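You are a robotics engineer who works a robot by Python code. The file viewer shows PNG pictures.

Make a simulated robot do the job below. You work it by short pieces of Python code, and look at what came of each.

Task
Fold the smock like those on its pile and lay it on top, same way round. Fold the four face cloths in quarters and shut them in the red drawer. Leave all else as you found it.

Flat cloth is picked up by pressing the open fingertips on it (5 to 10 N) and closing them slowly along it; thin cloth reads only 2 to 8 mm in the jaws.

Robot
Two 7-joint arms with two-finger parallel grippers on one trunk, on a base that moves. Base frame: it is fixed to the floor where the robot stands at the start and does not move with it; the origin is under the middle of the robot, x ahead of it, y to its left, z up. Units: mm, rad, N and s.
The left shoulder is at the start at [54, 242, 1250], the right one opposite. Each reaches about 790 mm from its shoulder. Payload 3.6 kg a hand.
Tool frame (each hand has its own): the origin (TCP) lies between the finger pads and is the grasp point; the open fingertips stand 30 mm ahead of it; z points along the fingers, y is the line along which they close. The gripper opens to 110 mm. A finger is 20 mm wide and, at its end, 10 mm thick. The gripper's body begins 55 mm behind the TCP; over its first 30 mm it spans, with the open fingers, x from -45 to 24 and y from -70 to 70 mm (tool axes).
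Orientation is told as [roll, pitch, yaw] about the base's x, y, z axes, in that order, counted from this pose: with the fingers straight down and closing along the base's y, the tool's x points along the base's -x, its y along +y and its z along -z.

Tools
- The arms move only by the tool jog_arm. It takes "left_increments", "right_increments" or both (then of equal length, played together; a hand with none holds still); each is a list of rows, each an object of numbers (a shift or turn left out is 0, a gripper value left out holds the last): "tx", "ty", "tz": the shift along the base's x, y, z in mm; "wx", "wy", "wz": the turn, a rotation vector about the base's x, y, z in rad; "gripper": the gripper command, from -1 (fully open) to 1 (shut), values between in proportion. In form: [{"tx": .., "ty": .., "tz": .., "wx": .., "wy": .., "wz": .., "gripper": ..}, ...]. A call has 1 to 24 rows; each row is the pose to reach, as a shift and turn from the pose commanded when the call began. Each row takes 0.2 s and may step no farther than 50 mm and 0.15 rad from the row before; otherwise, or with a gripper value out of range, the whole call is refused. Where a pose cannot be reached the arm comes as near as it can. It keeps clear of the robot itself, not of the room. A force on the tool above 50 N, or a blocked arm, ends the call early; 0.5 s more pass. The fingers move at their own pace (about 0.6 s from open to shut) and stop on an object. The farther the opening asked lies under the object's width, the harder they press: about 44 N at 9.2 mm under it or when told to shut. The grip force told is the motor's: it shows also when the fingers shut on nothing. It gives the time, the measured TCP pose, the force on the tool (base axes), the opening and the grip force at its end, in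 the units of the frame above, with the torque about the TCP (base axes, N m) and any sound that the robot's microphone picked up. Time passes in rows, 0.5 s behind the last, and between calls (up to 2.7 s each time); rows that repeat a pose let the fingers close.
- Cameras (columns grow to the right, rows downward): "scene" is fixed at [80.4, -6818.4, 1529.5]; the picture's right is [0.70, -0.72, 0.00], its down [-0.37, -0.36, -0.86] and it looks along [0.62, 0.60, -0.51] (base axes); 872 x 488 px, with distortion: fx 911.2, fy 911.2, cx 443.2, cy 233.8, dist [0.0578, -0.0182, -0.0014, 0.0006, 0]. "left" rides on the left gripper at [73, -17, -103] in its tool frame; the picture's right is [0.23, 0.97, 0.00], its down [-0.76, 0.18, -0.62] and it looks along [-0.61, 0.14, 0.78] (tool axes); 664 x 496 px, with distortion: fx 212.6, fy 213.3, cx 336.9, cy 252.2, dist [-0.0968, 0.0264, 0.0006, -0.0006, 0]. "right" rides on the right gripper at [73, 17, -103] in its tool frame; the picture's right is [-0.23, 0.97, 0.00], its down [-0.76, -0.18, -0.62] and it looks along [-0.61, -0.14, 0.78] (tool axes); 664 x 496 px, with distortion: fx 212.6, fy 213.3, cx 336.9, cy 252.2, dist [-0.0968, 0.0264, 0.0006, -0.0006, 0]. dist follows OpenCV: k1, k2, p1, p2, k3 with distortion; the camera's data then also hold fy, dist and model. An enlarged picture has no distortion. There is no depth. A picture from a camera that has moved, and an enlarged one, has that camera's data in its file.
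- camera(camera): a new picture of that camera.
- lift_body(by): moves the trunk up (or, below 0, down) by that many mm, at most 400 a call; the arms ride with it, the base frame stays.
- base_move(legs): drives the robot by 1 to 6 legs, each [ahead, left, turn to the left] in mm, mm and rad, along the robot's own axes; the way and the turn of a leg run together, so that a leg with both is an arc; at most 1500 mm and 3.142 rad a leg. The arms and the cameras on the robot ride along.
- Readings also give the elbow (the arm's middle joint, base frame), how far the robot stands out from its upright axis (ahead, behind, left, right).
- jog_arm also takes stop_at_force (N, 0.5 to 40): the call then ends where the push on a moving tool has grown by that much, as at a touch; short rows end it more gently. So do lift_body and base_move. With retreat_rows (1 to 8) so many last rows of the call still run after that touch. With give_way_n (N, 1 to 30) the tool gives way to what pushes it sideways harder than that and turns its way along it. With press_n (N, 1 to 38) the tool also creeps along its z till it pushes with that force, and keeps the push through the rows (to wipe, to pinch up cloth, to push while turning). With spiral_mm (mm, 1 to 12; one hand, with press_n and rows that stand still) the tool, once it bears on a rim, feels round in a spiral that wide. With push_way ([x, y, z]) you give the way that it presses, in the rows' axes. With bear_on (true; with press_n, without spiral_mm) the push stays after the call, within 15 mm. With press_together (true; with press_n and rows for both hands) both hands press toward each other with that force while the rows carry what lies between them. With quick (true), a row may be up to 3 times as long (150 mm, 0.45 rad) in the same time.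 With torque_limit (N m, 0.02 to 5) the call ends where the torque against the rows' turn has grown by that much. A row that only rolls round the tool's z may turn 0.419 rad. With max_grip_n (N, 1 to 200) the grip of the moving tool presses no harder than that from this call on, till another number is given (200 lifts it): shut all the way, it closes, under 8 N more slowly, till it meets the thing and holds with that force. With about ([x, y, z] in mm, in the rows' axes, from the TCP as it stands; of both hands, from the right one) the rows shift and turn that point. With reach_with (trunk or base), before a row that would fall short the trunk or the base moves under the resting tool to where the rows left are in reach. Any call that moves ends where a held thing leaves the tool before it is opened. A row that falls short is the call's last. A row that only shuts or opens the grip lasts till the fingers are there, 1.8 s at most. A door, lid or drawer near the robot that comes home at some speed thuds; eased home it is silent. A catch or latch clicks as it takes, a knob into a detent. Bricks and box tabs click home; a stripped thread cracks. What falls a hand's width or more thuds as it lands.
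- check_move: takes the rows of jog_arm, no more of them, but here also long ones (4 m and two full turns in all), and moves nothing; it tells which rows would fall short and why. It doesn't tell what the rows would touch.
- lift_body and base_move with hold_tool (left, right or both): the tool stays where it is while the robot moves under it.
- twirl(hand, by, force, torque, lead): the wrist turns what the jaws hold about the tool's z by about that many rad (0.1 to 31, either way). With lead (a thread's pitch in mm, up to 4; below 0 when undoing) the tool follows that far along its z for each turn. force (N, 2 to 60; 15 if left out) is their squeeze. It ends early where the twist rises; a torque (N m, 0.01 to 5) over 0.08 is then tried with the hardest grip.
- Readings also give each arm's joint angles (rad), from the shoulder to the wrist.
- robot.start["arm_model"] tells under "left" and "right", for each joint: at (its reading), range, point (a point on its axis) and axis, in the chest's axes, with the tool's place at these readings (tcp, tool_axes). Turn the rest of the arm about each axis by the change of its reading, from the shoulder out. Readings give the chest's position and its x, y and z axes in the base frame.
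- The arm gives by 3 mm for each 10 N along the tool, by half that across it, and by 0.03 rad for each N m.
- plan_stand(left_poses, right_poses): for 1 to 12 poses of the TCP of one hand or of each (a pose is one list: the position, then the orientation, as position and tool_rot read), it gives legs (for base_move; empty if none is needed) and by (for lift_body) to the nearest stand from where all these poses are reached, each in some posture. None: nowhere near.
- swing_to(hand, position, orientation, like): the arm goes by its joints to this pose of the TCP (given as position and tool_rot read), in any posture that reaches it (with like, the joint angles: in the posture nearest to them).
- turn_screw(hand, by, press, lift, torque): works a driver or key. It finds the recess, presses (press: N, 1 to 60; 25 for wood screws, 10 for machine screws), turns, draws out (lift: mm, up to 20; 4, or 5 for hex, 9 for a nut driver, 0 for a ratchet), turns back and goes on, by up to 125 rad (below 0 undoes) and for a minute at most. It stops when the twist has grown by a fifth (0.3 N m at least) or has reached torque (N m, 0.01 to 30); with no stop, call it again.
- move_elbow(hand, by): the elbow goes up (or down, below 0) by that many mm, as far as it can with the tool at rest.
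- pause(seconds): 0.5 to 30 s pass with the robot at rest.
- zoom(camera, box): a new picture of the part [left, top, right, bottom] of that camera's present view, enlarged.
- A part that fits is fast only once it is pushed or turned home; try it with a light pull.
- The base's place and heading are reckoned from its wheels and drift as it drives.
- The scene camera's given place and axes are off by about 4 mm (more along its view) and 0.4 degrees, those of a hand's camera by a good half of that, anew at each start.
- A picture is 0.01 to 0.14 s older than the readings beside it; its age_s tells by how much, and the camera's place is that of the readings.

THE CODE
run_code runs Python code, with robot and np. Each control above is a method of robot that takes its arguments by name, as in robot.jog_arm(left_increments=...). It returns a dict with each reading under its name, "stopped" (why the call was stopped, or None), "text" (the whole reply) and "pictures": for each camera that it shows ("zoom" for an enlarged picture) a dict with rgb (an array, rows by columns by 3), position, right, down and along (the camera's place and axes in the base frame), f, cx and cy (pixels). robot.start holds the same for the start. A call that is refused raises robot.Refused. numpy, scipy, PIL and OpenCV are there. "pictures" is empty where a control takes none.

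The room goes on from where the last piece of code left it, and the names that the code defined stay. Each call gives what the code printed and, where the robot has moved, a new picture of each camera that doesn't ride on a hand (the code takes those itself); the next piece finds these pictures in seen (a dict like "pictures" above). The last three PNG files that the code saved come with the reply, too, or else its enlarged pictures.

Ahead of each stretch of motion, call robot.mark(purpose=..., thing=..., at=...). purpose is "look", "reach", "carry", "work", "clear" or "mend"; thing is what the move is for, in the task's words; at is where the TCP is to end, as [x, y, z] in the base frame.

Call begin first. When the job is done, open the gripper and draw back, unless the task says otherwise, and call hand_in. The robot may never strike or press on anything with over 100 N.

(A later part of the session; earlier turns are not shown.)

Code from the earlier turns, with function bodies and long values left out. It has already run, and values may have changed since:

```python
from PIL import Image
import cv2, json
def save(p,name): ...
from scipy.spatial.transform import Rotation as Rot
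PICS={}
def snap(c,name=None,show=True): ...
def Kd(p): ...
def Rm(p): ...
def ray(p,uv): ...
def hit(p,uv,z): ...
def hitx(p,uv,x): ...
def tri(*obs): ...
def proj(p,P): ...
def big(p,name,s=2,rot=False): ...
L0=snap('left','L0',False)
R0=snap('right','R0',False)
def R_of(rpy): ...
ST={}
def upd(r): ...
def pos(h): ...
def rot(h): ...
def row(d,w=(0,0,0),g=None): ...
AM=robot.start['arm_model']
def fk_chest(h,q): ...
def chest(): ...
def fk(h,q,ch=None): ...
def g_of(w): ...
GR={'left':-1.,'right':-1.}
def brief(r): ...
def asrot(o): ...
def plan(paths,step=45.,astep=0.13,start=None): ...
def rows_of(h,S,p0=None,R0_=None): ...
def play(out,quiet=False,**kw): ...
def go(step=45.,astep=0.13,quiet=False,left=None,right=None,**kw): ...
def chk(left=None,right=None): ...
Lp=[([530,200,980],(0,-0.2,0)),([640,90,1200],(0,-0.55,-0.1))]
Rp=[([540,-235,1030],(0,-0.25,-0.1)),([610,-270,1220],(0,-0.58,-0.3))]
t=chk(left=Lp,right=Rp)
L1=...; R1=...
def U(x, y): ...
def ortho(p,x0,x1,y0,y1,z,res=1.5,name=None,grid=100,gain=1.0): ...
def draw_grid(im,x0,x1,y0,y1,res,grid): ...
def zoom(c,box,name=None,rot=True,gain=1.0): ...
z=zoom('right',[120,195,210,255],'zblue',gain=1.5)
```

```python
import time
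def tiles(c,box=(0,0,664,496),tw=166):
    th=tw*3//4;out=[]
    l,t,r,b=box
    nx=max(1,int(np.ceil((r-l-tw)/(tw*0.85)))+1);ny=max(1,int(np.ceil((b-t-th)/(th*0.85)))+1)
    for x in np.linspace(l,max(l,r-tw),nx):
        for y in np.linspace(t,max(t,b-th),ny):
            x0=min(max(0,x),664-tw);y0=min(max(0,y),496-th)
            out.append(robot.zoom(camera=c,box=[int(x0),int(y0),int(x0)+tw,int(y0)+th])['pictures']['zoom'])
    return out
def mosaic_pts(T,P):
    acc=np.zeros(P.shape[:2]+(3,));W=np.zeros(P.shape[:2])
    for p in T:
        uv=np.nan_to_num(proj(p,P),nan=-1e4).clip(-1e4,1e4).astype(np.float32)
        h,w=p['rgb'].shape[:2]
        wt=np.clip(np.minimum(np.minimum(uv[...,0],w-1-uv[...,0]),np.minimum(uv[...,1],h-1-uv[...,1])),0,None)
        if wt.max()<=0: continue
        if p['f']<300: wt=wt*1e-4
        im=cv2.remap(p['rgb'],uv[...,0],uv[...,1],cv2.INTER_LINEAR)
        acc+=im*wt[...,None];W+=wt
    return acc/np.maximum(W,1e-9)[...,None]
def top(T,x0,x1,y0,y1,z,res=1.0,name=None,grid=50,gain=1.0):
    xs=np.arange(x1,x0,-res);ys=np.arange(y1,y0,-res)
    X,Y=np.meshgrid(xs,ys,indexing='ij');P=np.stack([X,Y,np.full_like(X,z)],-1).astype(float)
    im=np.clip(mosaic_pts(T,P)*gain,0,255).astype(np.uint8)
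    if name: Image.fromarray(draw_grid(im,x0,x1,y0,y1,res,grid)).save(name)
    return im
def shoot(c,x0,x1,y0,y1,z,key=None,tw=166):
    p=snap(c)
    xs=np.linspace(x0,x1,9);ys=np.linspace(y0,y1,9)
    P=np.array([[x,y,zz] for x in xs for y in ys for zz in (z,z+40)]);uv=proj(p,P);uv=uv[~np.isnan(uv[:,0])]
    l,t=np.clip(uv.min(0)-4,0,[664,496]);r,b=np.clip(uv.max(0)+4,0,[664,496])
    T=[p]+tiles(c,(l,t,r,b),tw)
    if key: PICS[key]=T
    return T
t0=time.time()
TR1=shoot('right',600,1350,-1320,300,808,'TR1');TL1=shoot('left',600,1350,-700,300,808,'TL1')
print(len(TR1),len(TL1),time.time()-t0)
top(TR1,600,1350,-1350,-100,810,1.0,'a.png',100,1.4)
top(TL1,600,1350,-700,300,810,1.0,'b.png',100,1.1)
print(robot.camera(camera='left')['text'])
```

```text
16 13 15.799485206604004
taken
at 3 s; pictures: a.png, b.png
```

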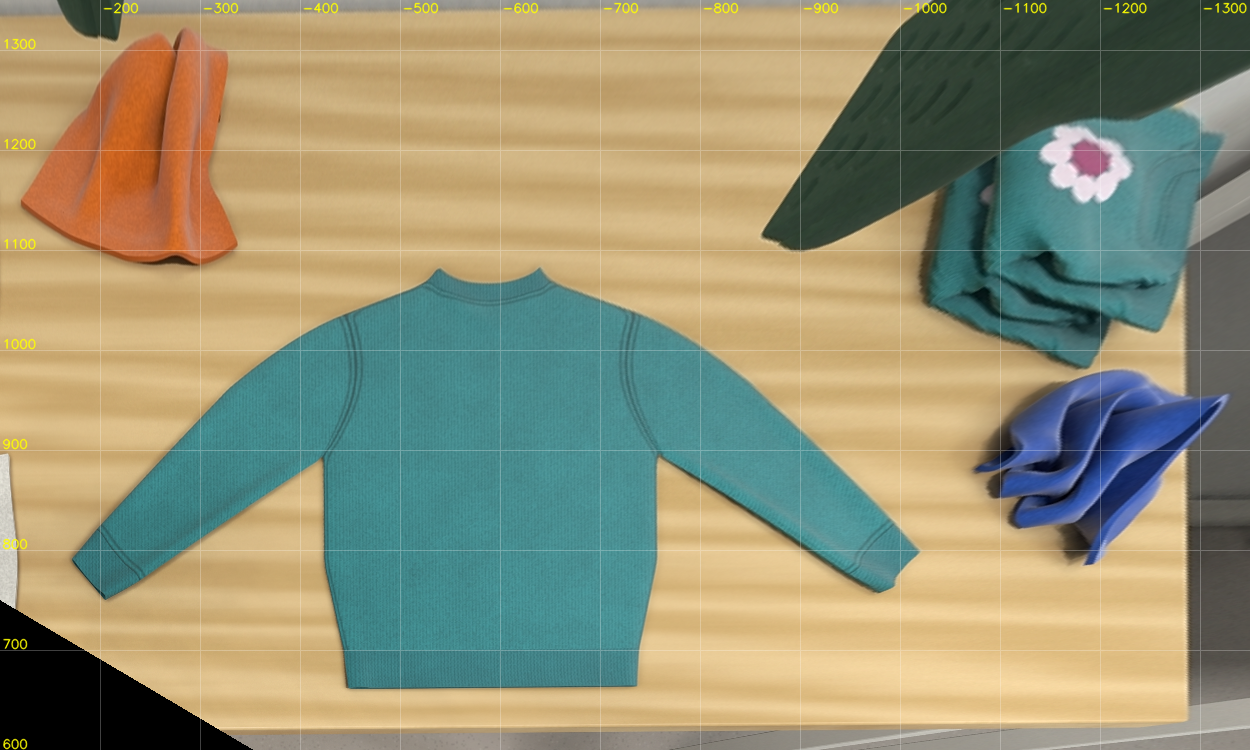

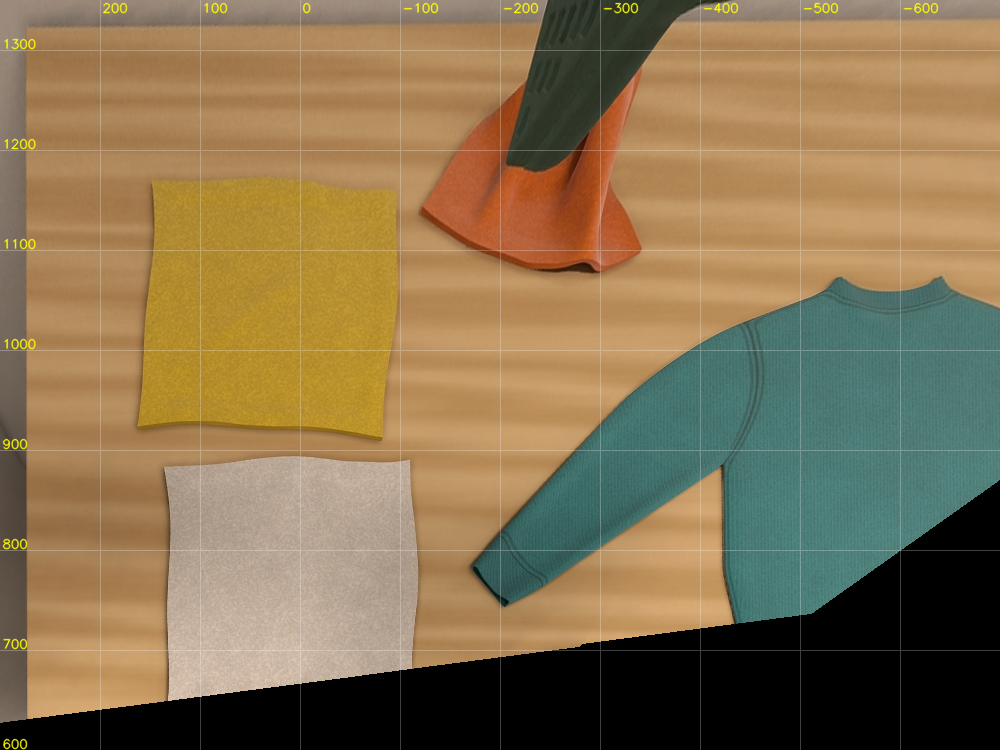

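```python
for p,n in((L0,'L0'),(R0,'R0')):
    print(n,[hit(p,(u,0),0) for u in (0,100,200,315,450,560,663)])
def cm(h,p,o):
    return robot.check_move(**{h+'_increments':[row(np.array(p)-pos(h),(asrot(o)*rot(h).inv()).as_rotvec())]})['text']
for x in (400,300,250,200,150,100):
    print(x,cm('left',[x,0,800],(0,0,-0.8))[:260])
for x in (600,650,700,750,800,850,900):
    print(x,robot.plan_stand(left_poses=[[x,240,835,0,0,0]])['text'].replace('\n',' '),'|',cm('left',[x,240,835],(0,0,0))[:330])
```

```text
L0 [array([ 486.8, -815.2,    0. ]), array([ 393.1, -559.8,    0. ]), array([ 311. , -272.3,    0. ]), array([230.5,  74.1,   0. ]), array([138. , 479.9,   0. ]), array([ 78.6, 802.4,   0. ]), array([  50.1, 1078.5,    0. ])]
R0 [array([   13.3, -1190.4,     0. ]), array([  43.1, -903.4,    0. ]), array([  99.1, -590.6,    0. ]), array([ 184.4, -221. ,    0. ]), array([286.4, 212.9,   0. ]), array([381.4, 552.4,   0. ]), array([484.6, 833.6,   0. ])]
400 every row is in reach
300 every row is in reach
250 every row is in reach
200 every row is in reach
150 left hand would fall short: row 1 (row 1: the arm would meet the robot's body; short by 135.0 mm and 0.192 rad; no clear posture reaches the last pose from here; it does with the base -71.0 mm ahead and 71.0 to the left; it does with the tool turned by [0.0, 0
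100 left hand would fall short: row 1 (row 1: the arm would meet the robot's body; short by 215.0 mm and 0.279 rad; no clear posture reaches the last pose from here; it does with the base -100.0 mm ahead and 0.0 to the left; with reach_with the robot looks for a p
600 legs: [] by: -200.0 | every row is in reach
650 legs: [[75.0, 0.0, 0.0]] by: -200.0 | left hand would fall short: row 1 (row 1: the arm is stretched; short by 59.0 mm and 0.087 rad; the last pose is in reach with the trunk moved by -150.0 mm; with reach_with the robot looks for a place from which the rows are in reach)
700 legs: [[150.0, 0.0, 0.0]] by: -100.0 | left hand would fall short: row 1 (row 1: the arm is stretched; short by 130.0 mm and 0.175 rad; the last pose is in reach with the trunk moved by -250.0 mm; with reach_with the robot looks for a place from which the rows are in reach)
750 legs: [[150.0, 0.0, 0.0]] by: -200.0 | left hand would fall short: row 1 (row 1: the arm is stretched; short by 190.0 mm and 0.262 rad; the last pose is in reach with the trunk moved by -250.0 mm; with reach_with the robot looks for a place from which the rows are in reach)
800 legs: [[225.0, 0.0, 0.0]] by: -200.0 | left hand would fall short: row 1 (row 1: the arm is stretched; short by 237.0 mm and 0.314 rad; no clear posture reaches the last pose from here; it does with the base 100.0 mm ahead and 0.0 to the left and the trunk moved by -300.0; with reach_with the robot looks for a place from which the rows are in reach)
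850 legs: [[300.0, 0.0, 0.0]] by: -100.0 | left hand would fall short: row 1 (row 1: the arm is stretched; short by 285.0 mm and 0.367 rad; no clear posture reaches the last pose from here; it does with the base 200.0 mm ahead and 0.0 to the left and the trunk moved by -150.0; with reach_with the robot looks for a place from which the rows are in reach)
900 legs: [[300.0, 0.0, 0.0]] by: -200.0 | left hand would fall short: row 1 (row 1: the arm is stretched; short by 327.0 mm and 0.384 rad; no clear posture reaches the last pose from here; it does with the base 200.0 mm ahead and 0.0 to the left and the trunk moved by -300.0; with reach_with the robot looks for a place from which the rows are in reach)
at 3 s; pictures: scene
```

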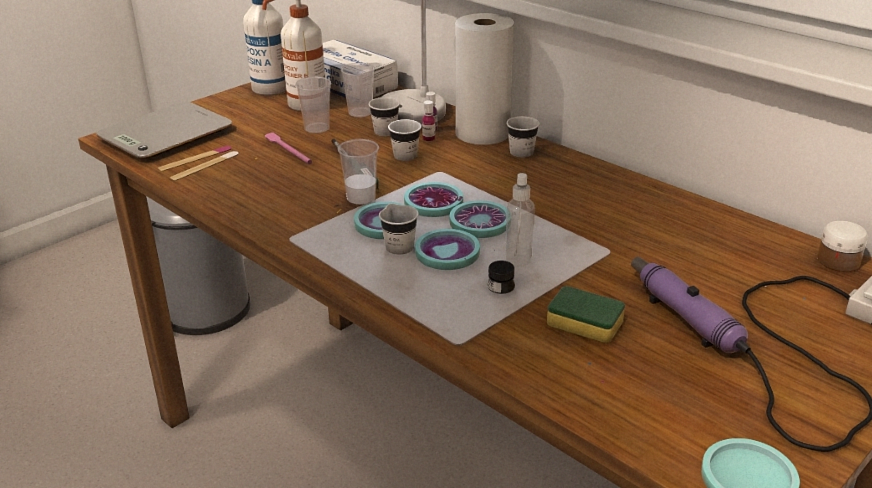

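```python
robot.mark(purpose='reach',thing='smock',at=[965,-890,1220])
r=upd(robot.base_move(legs=[[355,-620,0]]));brief(r)
L2=snap('left','L2',False);R2=snap('right','R2',False)
big(L2,'a.png',2,True);big(R2,'b.png',2,True)
```

```text
t=8.5 stopped=None
 left: p=[990.9, -517.1, 1200.6] rot=[0.0, -0.553, -0.101] F=[-0.3, 0.1, 0.2] w=110.2 gf=0.1 q=[1.506, 0.192, -0.874, 1.271, 1.511, -2.131, 1.395] el=[716.0, -329.0, 1217.9]
 right: p=[962.0, -877.2, 1221.0] rot=[-0.003, -0.58, -0.297] F=[1.1, 0.1, -0.4] w=110.2 gf=0.1 q=[2.286, 0.653, -2.093, 1.529, -2.025, 1.442, -2.41] el=[630.2, -1019.0, 1389.9]
 base=[354.9, -610.2, 0.001] chest=[387.0, -608.1, 1251.0] ax=[0.9954, 0.0022, -0.0963] out=[670.0, 320.0, 360.0, 490.0]
at 9 s; pictures: scene, a.png, b.png
```

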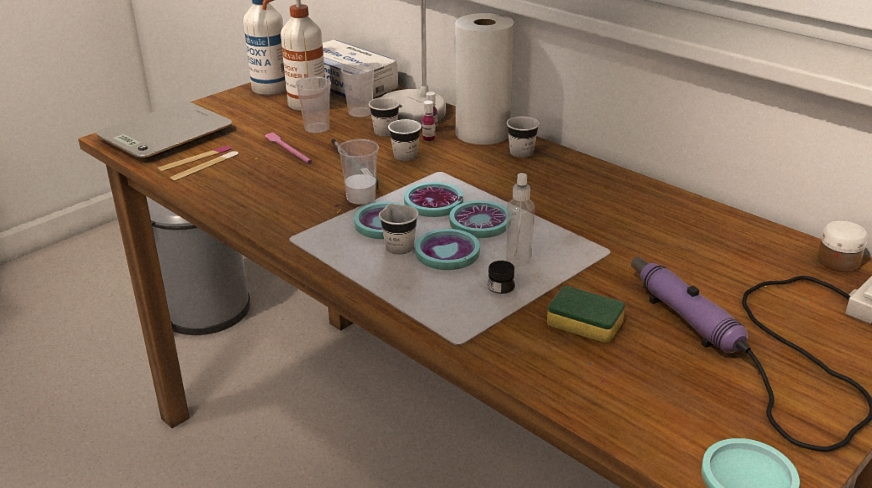

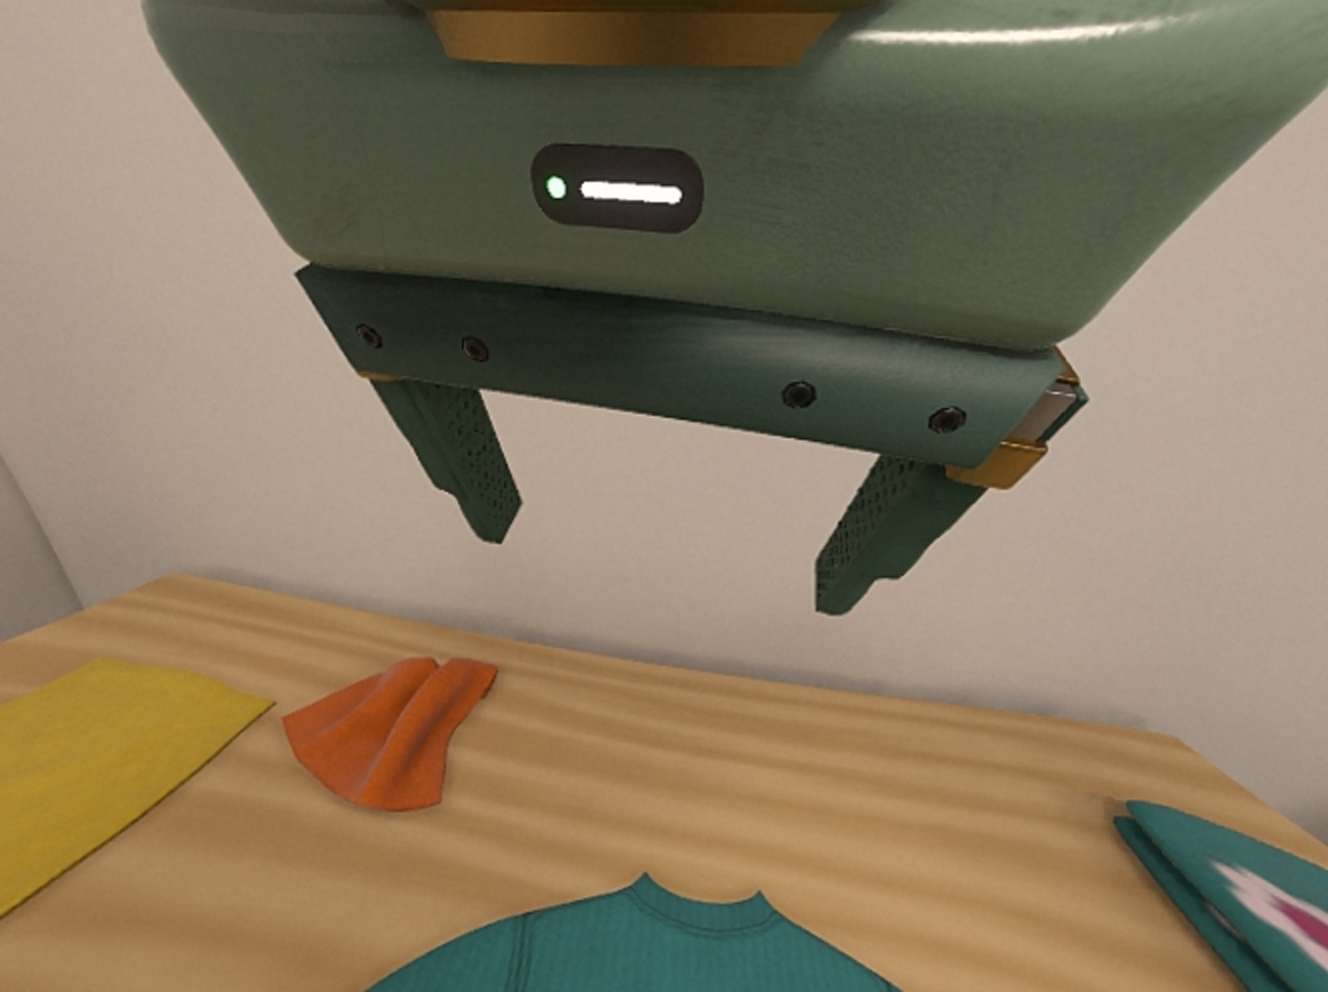

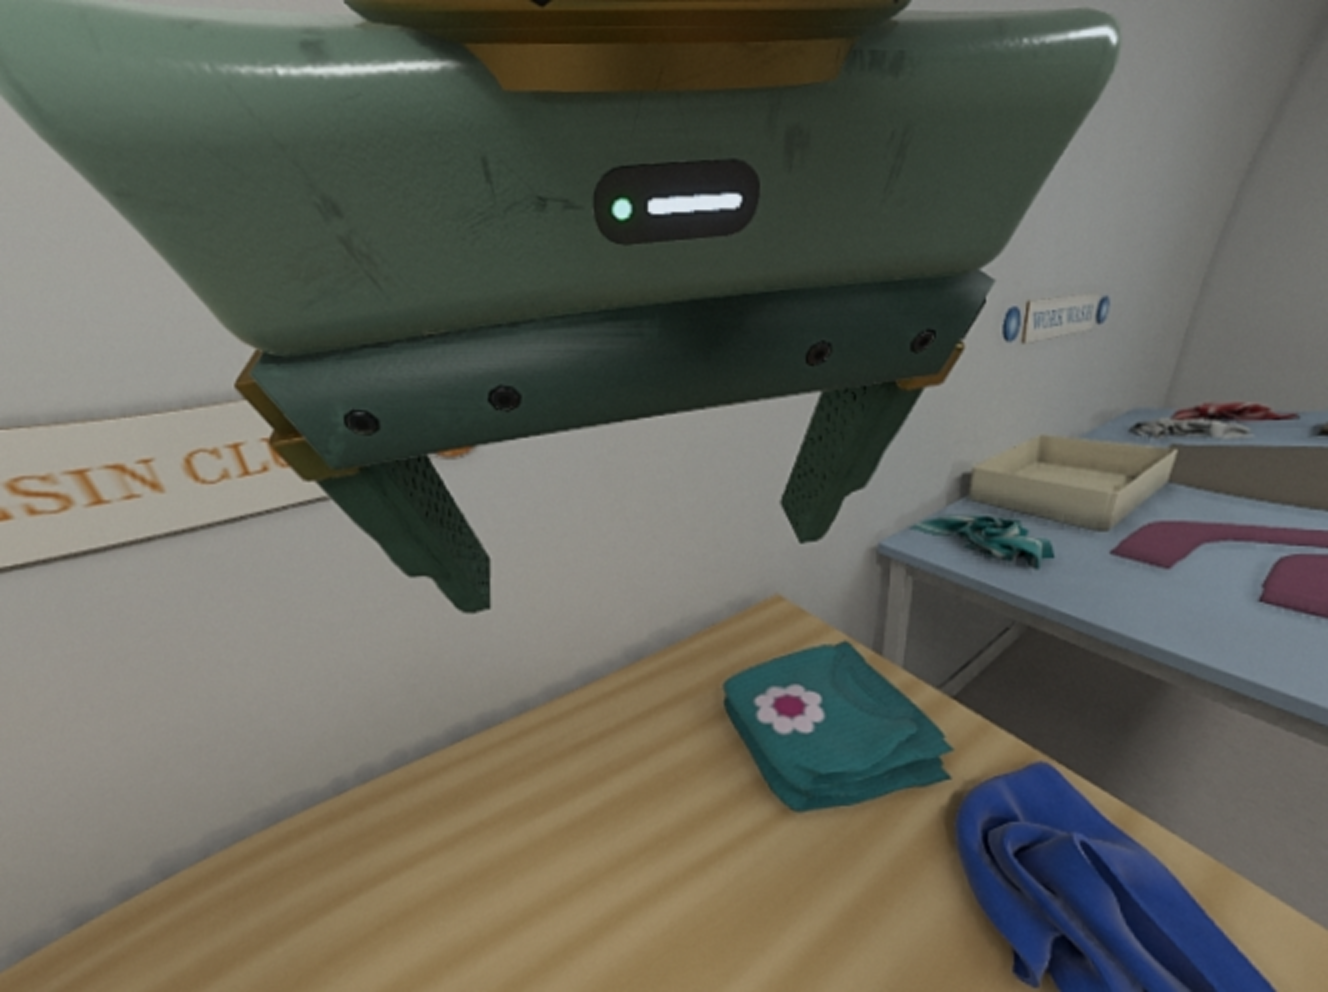

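```python
zp=zoom('right',[175,80,315,185],'zpile2',gain=1.6)
im=cv2.resize(np.clip(zp['rgb']*1.6,0,255).astype(np.uint8),None,fx=2,fy=2,interpolation=cv2.INTER_CUBIC)[::-1,::-1]
Image.fromarray(np.ascontiguousarray(im)).save('a.png')
TR2=shoot('right',750,1330,-1320,-950,808,'TR2',tw=112)
top(TR2,920,1300,-1320,-940,850,0.4,'b.png',50,1.6)
zl=zoom('left',[0,0,130,110],'zl',gain=1.3)
print(tri((R2,U(789,707)),(R1,U(864,496))))
```

```text
(array([ 1130.7, -1102. ,   847.1]), [1.1, 1.1])
at 9 s; pictures: a.png, b.png, zl.png
```

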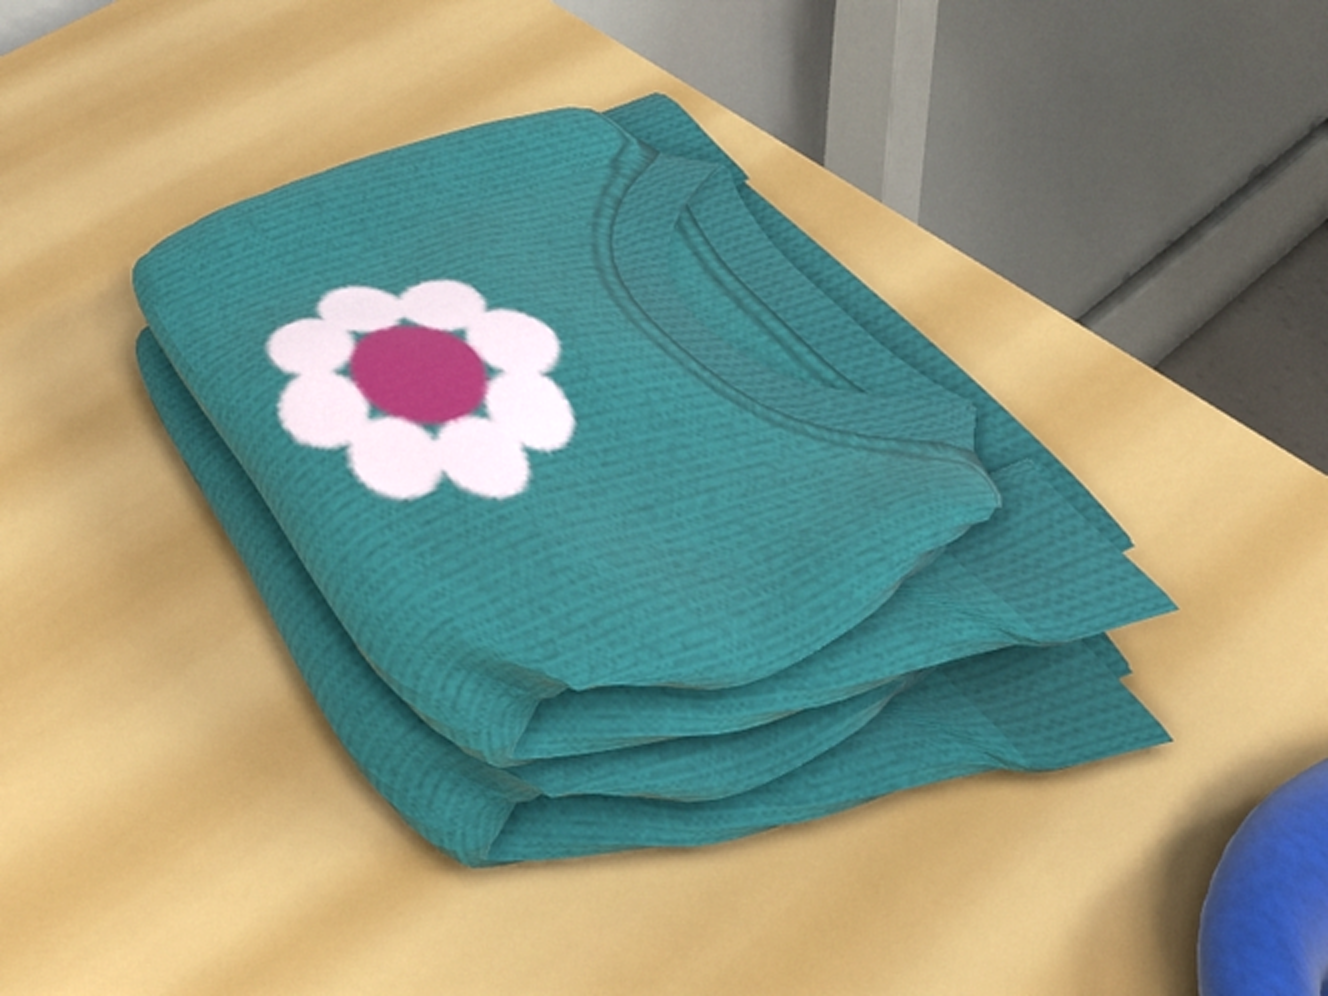

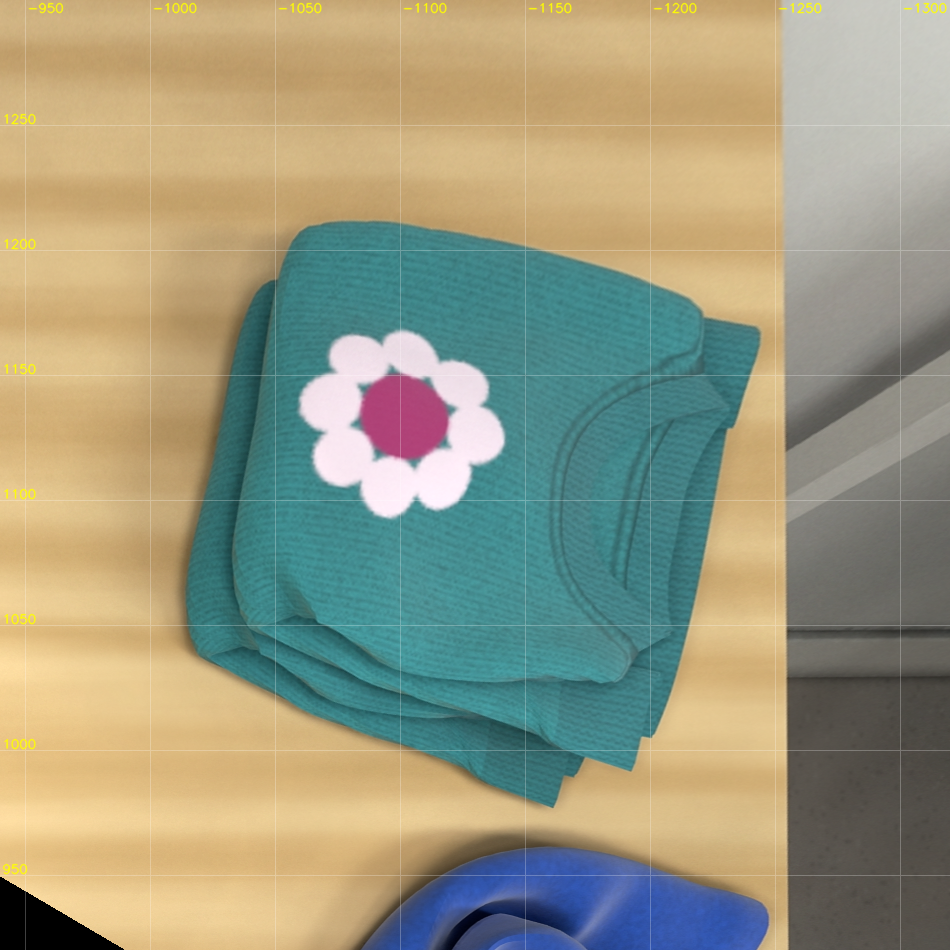

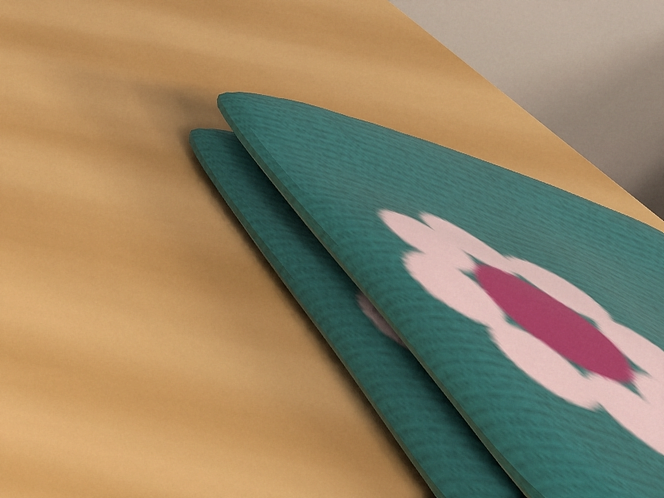

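```python
PILE=dict(c=np.array([1105,-1130.]),ang=np.radians(-105),ztop=848)
robot.mark(purpose='reach',thing='smock',at=[962,-877,1070])
r=upd(robot.lift_body(by=-150));brief(r);print(r['text'])
```

```text
t=11.0 stopped=None
 left: p=[989.9, -517.3, 1052.3] rot=[0.005, -0.557, -0.103] F=[-0.1, 0.1, 0.2] w=110.2 gf=0.1 q=[1.759, 0.363, -1.126, 1.538, 1.733, -2.08, 1.621] el=[755.9, -280.0, 1096.1]
 right: p=[961.3, -877.4, 1072.2] rot=[-0.004, -0.58, -0.298] F=[1.1, -0.1, -0.2] w=110.2 gf=0.1 q=[2.456, 0.775, -2.026, 1.759, -2.135, 1.566, -2.349] el=[656.0, -1050.0, 1234.2]
 base=[354.8, -610.2, 0.001] chest=[436.1, -608.8, 1102.1] ax=[0.9724, 0.0021, -0.2332] out=[670.0, 320.0, 400.0, 520.0]
t: 11.0
left_position: [989.9, -517.3, 1052.3]
left_tool_rot: [0.005, -0.557, -0.103]
left_force: [-0.1, 0.1, 0.2]
left_wrist_torque: [-0.01, 0.0, 0.0]
left_width: 110.2
left_gripper_force: 0.1
left_joint angles: [1.759, 0.363, -1.126, 1.538, 1.733, -2.08, 1.621]
left_elbow: [755.9, -280.0, 1096.1]
right_position: [961.3, -877.4, 1072.2]
right_tool_rot: [-0.004, -0.58, -0.298]
right_force: [1.1, -0.1, -0.2]
right_wrist_torque: [0.01, 0.11, -0.03]
right_width: 110.2
right_gripper_force: 0.1
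right_joint angles: [2.456, 0.775, -2.026, 1.759, -2.135, 1.566, -2.349]
right_elbow: [656.0, -1050.0, 1234.2]
trunk travel left (down, up): [-214.0, 549.0]
robot x, y, heading: [354.8, -610.2, 0.001]
stands out: [670.0, 320.0, 400.0, 520.0]
chest position: [436.1, -608.8, 1102.1]
chest axes: [[0.9724, 0.0021, -0.2332], [-0.0022, 1.0, 0.0], [0.2332, 0.0005, 0.9724]]
at 11 s; pictures: scene
```

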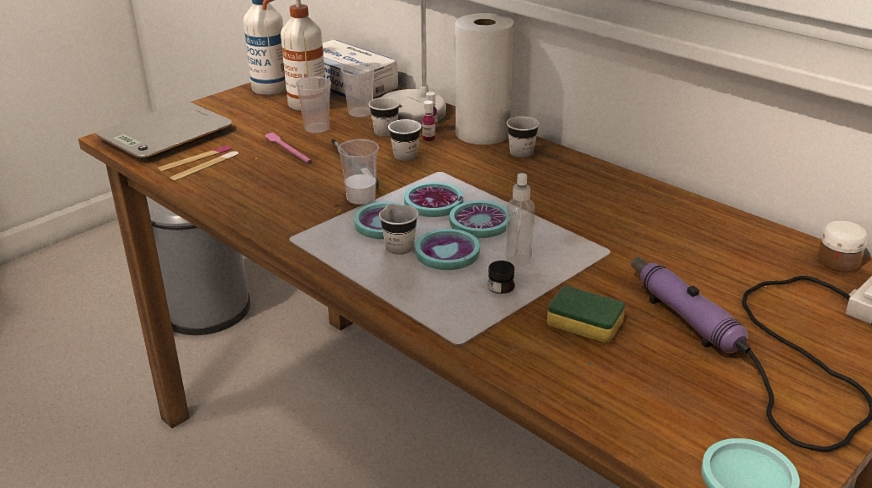

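```python
ZT=807.;ZG=ZT+30
for h,p,o in [('right',(790,-990,ZG),(0,0,0)),('right',(720,-560,ZG),(0,0,0)),('left',(785,-190,ZG),(0,0,0)),('left',(720,-620,ZG),(0,0,0)),
  ('right',(1010,-735,ZG),(0,0,0)),('right',(1010,-625,ZG),(0,0,0)),('left',(675,-725,ZG),(0,0,0)),('left',(1010,-735,ZG),(0,0,0)),('right',(675,-725,ZG),(0,0,0)),
  ('left',(1010,-445,ZG),(0,0,0)),('right',(675,-455,ZG),(0,0,0)),('right',(1010,-445,ZG),(0,0,0)),('left',(675,-455,ZG),(0,0,0)),
  ('right',(1045,-660,ZG),(0,0,-1.57)),('right',(1045,-660,ZG),(0,0,1.57)),('left',(1045,-520,ZG),(0,0,1.57)),('left',(1045,-520,ZG),(0,0,-1.57)),
  ('right',(680,-660,ZG),(0,0,-1.57)),('left',(680,-520,ZG),(0,0,1.57))]:
    print(h,p,o,cm(h,p,o)[:230])
```

```text
right (790, -990, 837.0) (0, 0, 0) every row is in reach
right (720, -560, 837.0) (0, 0, 0) every row is in reach
left (785, -190, 837.0) (0, 0, 0) every row is in reach
left (720, -620, 837.0) (0, 0, 0) every row is in reach
right (1010, -735, 837.0) (0, 0, 0) every row is in reach
right (1010, -625, 837.0) (0, 0, 0) right hand would fall short: row 1 (row 1: joint 7 at its end (1 is at the shoulder); short by 4.0 mm and 0.017 rad; the last pose is in reach with the trunk moved by -100.0 mm; with reach_with the robot looks for a place from whi
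left (675, -725, 837.0) (0, 0, 0) every row is in reach
left (1010, -735, 837.0) (0, 0, 0) left hand would fall short: row 1 (row 1: joint 2 at its end (1 is at the shoulder); short by 87.0 mm and 0.175 rad; no clear posture reaches the last pose from here; it does with the base 100.0 mm ahead and 0.0 to the left and th
right (675, -725, 837.0) (0, 0, 0) every row is in reach
left (1010, -445, 837.0) (0, 0, 0) every row is in reach
right (675, -455, 837.0) (0, 0, 0) every row is in reach
right (1010, -445, 837.0) (0, 0, 0) right hand would fall short: row 1 (row 1: the arm would meet the other arm; short by 218.0 mm and 0.297 rad; no clear posture reaches the last pose from here; it does with the base 200.0 mm ahead and 0.0 to the left; with reach_w
left (675, -455, 837.0) (0, 0, 0) every row is in reach
right (1045, -660, 837.0) (0, 0, -1.57) right hand would fall short: row 1 (row 1: the arm is stretched; short by 30.0 mm and 0.122 rad; the last pose is in reach with the trunk moved by -50.0 mm; with reach_with the robot looks for a place from which the rows are in re
right (1045, -660, 837.0) (0, 0, 1.57) right hand would fall short: row 1 (row 1: joint 7 at its end (1 is at the shoulder); short by 197.0 mm and 1.152 rad; the last pose is in reach with the trunk moved by -50.0 mm; with reach_with the robot looks for a place from wh
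left (1045, -520, 837.0) (0, 0, 1.57) left hand would fall short: row 1 (row 1: the arm is stretched; short by 13.0 mm and 0.105 rad; the last pose is in reach with the trunk moved by -150.0 mm; with reach_with the robot looks for a place from which the rows are in re
left (1045, -520, 837.0) (0, 0, -1.57) left hand would fall short: row 1 (row 1: the arm is stretched; short by 14.0 mm and 0.087 rad; the last pose is in reach with the trunk moved by -150.0 mm; with reach_with the robot looks for a place from which the rows are in re
right (680, -660, 837.0) (0, 0, -1.57) every row is in reach
left (680, -520, 837.0) (0, 0, 1.57) left hand would fall short: row 1 (row 1: joint 3, 7 at its end (1 is at the shoulder); short by 58.0 mm and 0.262 rad; another posture of the arm reaches the last pose; with reach_with the robot looks for a place from which the r
at 11 s; pictures: scene
```

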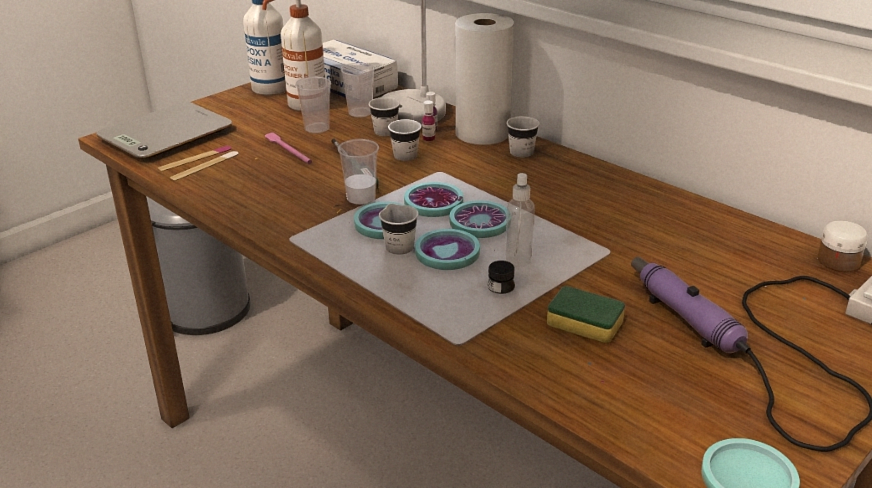

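```python
Lp=[([790,-320,1080],(-0.25,-0.2,0),g_of(60))]
Rp=[([800,-975,930],(0,0,0),g_of(50))]
t=chk(left=Lp,right=Rp)
robot.mark(purpose='reach',thing='smock cuff',at=[800,-975,930])
r=go(left=Lp,right=Rp)
L3=snap('left','L3',False);R3=snap('right','R3',False)
TL3=shoot('left',620,1120,-1050,-150,808,'TL3')
top(TL3,600,1150,-1100,-100,809,0.8,'a.png',50,1.2)
TR3=shoot('right',700,900,-1080,-850,808,'TR3',tw=220)
top(TR3,680,920,-1100,-820,809,0.3,'b.png',20,1.5)
big(R3,'c.png',1.5,True)
```

```text
every row is in reach
t=13.4 stopped=None
 left: p=[791.9, -320.3, 1078.2] rot=[-0.252, -0.194, 0.002] F=[-0.2, 0.0, 0.1] w=59.8 gf=0.0 q=[1.841, 1.204, -1.023, 2.082, 2.639, -2.171, 1.691] el=[589.9, -84.1, 1116.0]
 right: p=[801.0, -975.4, 928.4] rot=[0.002, -0.004, 0.0] F=[-0.2, 0.5, 0.4] w=50.0 gf=0.2 q=[2.452, 1.255, -2.244, 2.035, -1.957, 1.726, -2.962] el=[562.9, -1139.9, 1152.9]
 base=[354.9, -610.2, 0.001] chest=[437.8, -608.7, 1100.3] ax=[0.9717, 0.0022, -0.2363] out=[500.0, 320.0, 600.0, 600.0]
at 13 s; pictures: scene, a.png, b.png, c.png
```

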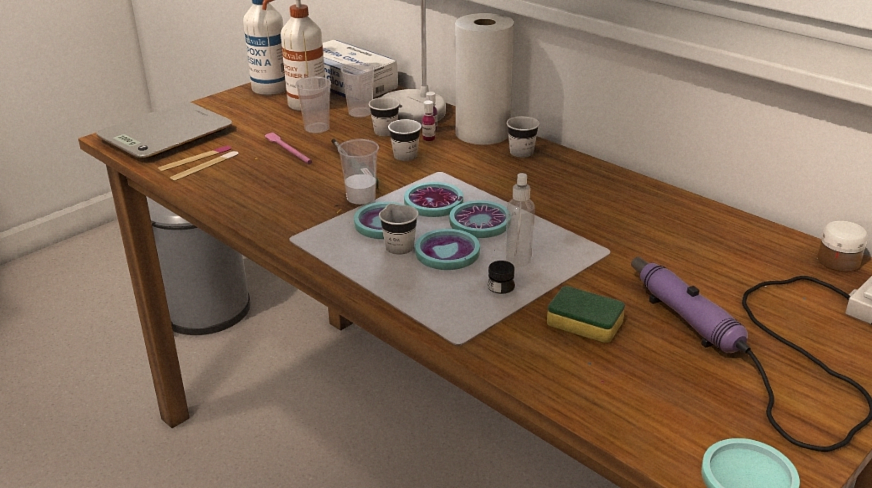

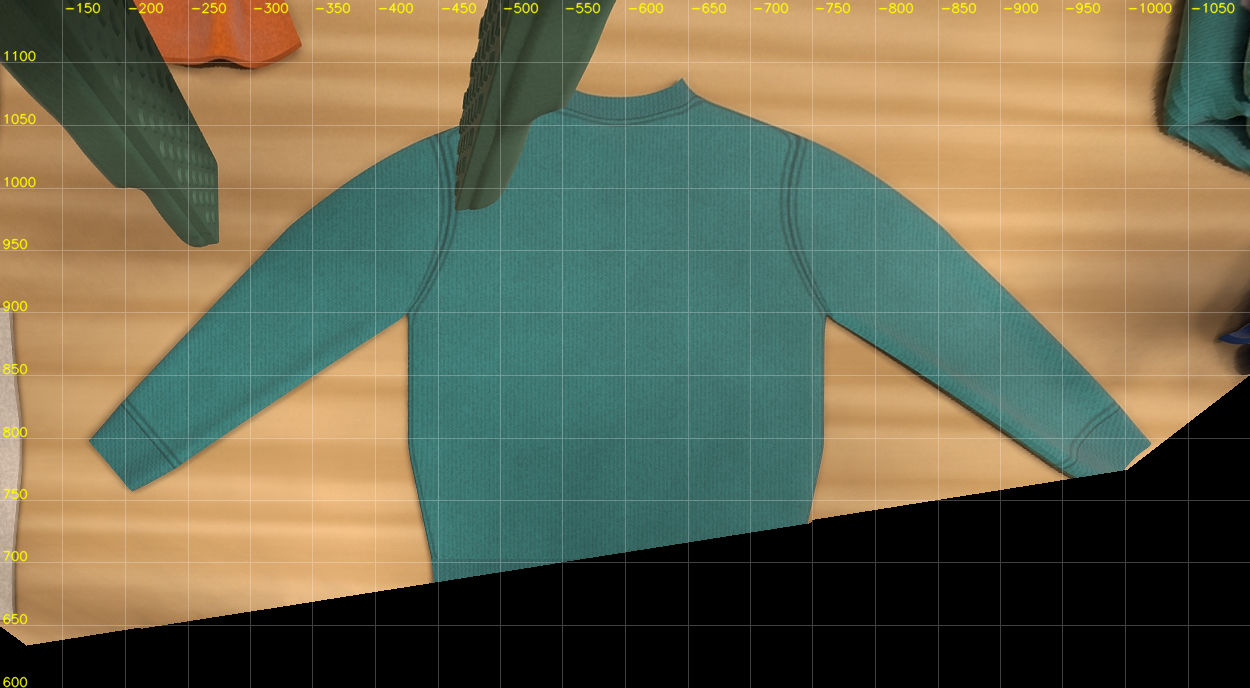

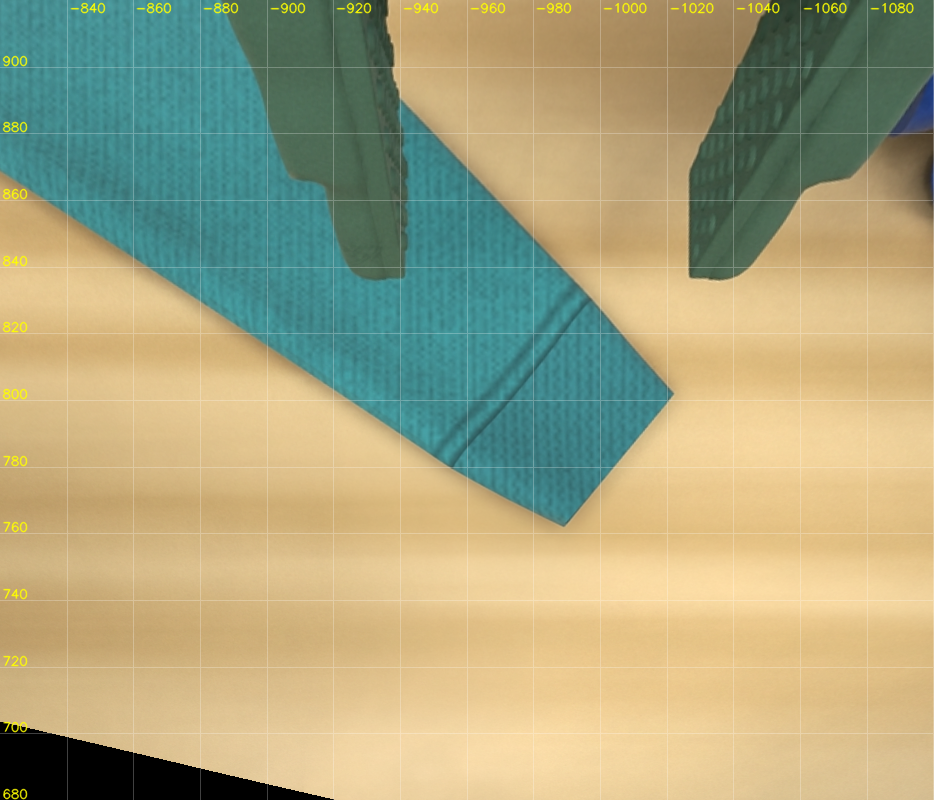

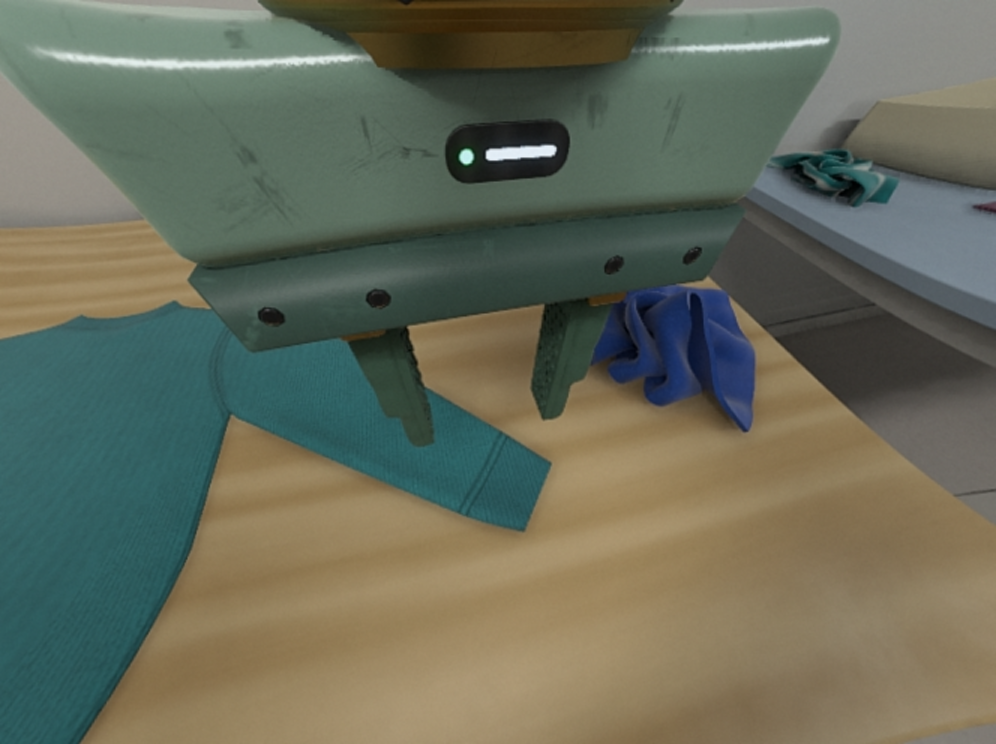

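```python
robot.mark(purpose='reach',thing='smock cuff',at=[799,-992,837])
r=go(right=[([799,-992,848],(0,0,-0.25),g_of(42))],step=30)
def pinch(hands,w0,F=7,nhold=5,nclose=8,drift=None,quiet=False):
    args={}
    for h in hands:
        w=w0[h] if isinstance(w0,dict) else w0
        d=np.array((drift or {}).get(h,(0,0,0)),float)
        rows=[row((0,0,0),g=g_of(w))]*nhold+[row(d*(i+1)/nclose,g=g_of(w*(1-(i+1)/nclose))) for i in range(nclose)]+[row(d,g=1)]
        args[h+'_increments']=rows;GR[h]=1.
    r=upd(robot.jog_arm(press_n=F,**args))
    if not quiet: brief(r)
    return r
r=upd(robot.jog_arm(right_increments=[row((0,0,0))]*6,press_n=7));brief(r);print(r['text'][:600])
R4=snap('right','R4',False);zoom('right',[230,120,430,270],'z1',gain=1.5)
```

```text
t=14.4 stopped=None
 left: p=[791.7, -320.3, 1078.4] rot=[-0.252, -0.194, 0.0] F=[-0.1, 0.0, 0.3] w=59.8 gf=0.1 q=[1.841, 1.204, -1.023, 2.084, 2.639, -2.171, 1.691] el=[589.9, -84.1, 1116.0]
 right: p=[799.4, -991.8, 848.6] rot=[-0.002, 0.005, -0.248] F=[-0.4, 0.1, 0.2] w=41.8 gf=0.1 q=[2.232, 1.274, -2.258, 1.993, -2.012, 1.51, -2.653] el=[568.1, -1142.2, 1125.0]
 base=[354.9, -610.2, 0.001] chest=[437.6, -608.7, 1100.3] ax=[0.9717, 0.0021, -0.2361] out=[500.0, 320.0, 600.0, 610.0]
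t=16.0 stopped=None
 left: p=[791.7, -320.3, 1078.3] rot=[-0.252, -0.194, 0.0] F=[-0.2, -0.1, 0.2] w=59.8 gf=0.1 q=[1.841, 1.204, -1.023, 2.084, 2.639, -2.171, 1.691] el=[589.9, -84.1, 1116.0]
 right: p=[799.2, -991.6, 834.3] rot=[-0.002, 0.005, -0.246] F=[0.0, 0.2, 0.1] w=41.8 gf=0.0 q=[2.19, 1.265, -2.26, 1.984, -2.018, 1.464, -2.632] el=[571.0, -1141.1, 1122.0]
 base=[354.9, -610.2, 0.001] chest=[437.5, -608.7, 1100.3] ax=[0.9717, 0.0022, -0.236] out=[500.0, 320.0, 600.0, 600.0]
t: 16.0
left_position: [791.7, -320.3, 1078.3]
left_tool_rot: [-0.252, -0.194, 0.0]
left_force: [-0.2, -0.1, 0.2]
left_mean force: [-0.24, -0.05, 0.17]
left_wrist_torque: [0.02, -0.02, 0.01]
left_width: 59.8
left_gripper_force: 0.1
left_joint angles: [1.841, 1.204, -1.023, 2.084, 2.639, -2.171, 1.691]
left_elbow: [589.9, -84.1, 1116.0]
right_position: [799.2, -991.6, 834.3]
right_tool_rot: [-0.002, 0.005, -0.246]
right_force: [0.0, 0.2, 0.1]
right_mean force: [-0.09, 0.05, -0.03]
right_wrist_torque: [-0.03, 0.0, 0.0]
right_width: 41.8
right_gripper_force: 0.0
right_joint angles: [2.19, 1.265,
at 16 s; pictures: scene, z1.png
```

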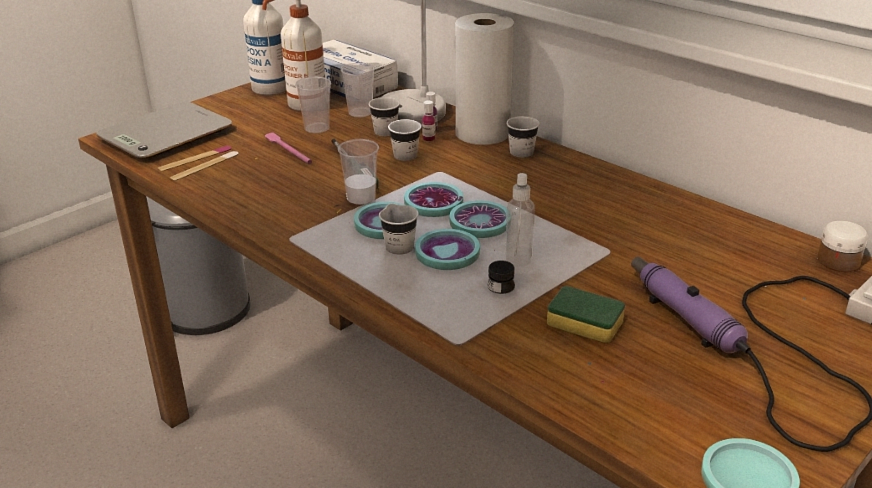

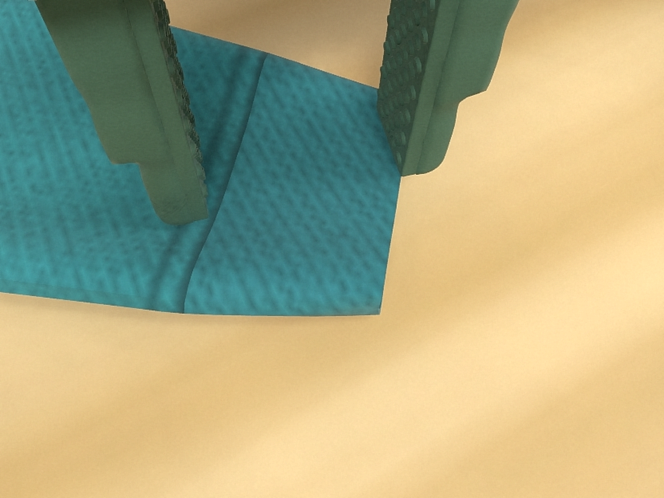

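```python
robot.mark(purpose='work',thing='smock cuff',at=[799,-992,830])
r=upd(robot.jog_arm(right_increments=[row((0,0,-2.5*i)) for i in range(1,7)],stop_at_force=4));brief(r)
if r['stopped']:
    r=pinch(['right'],42,7,nhold=3,nclose=8)
    zoom('right',[230,120,430,270],'z1',gain=1.5)
```

```text
t=17.2 stopped=stopped in row 4 (right hand): the force on the tool changed by as much as was asked; the commanded pose now lies on the row's line, as far along as the tool got
 left: p=[791.5, -320.1, 1078.2] rot=[-0.252, -0.194, 0.002] F=[-0.2, 0.1, 0.2] w=59.8 gf=0.1 q=[1.838, 1.204, -1.023, 2.084, 2.635, -2.169, 1.689] el=[589.0, -84.0, 1116.1]
 right: p=[799.6, -991.1, 831.0] rot=[-0.002, 0.003, -0.246] F=[-0.2, 0.3, 1.9] w=41.8 gf=0.1 q=[2.121, 1.274, -2.189, 1.981, -2.042, 1.48, -2.637] el=[570.9, -1141.1, 1116.1]
 base=[354.9, -610.2, 0.001] chest=[437.1, -608.5, 1100.9] ax=[0.9719, 0.0022, -0.2352] out=[500.0, 320.0, 600.0, 600.0]
t=25.0 stopped=None
 left: p=[791.2, -320.1, 1078.3] rot=[-0.252, -0.195, 0.002] F=[-0.2, -0.1, 0.2] w=59.8 gf=0.0 q=[1.838, 1.204, -1.023, 2.084, 2.635, -2.169, 1.689] el=[589.0, -84.0, 1116.1]
 right: p=[800.0, -991.2, 830.5] rot=[0.0, 0.005, -0.248] F=[-0.4, 0.5, 7.8] w=3.7 gf=30.0 q=[2.112, 1.274, -2.183, 1.976, -2.037, 1.477, -2.639] el=[571.1, -1141.0, 1115.1]
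 base=[354.9, -610.2, 0.001] chest=[436.8, -608.2, 1101.0] ax=[0.972, 0.0021, -0.2348] out=[500.0, 320.0, 600.0, 600.0]
at 25 s; pictures: scene, z1.png
```

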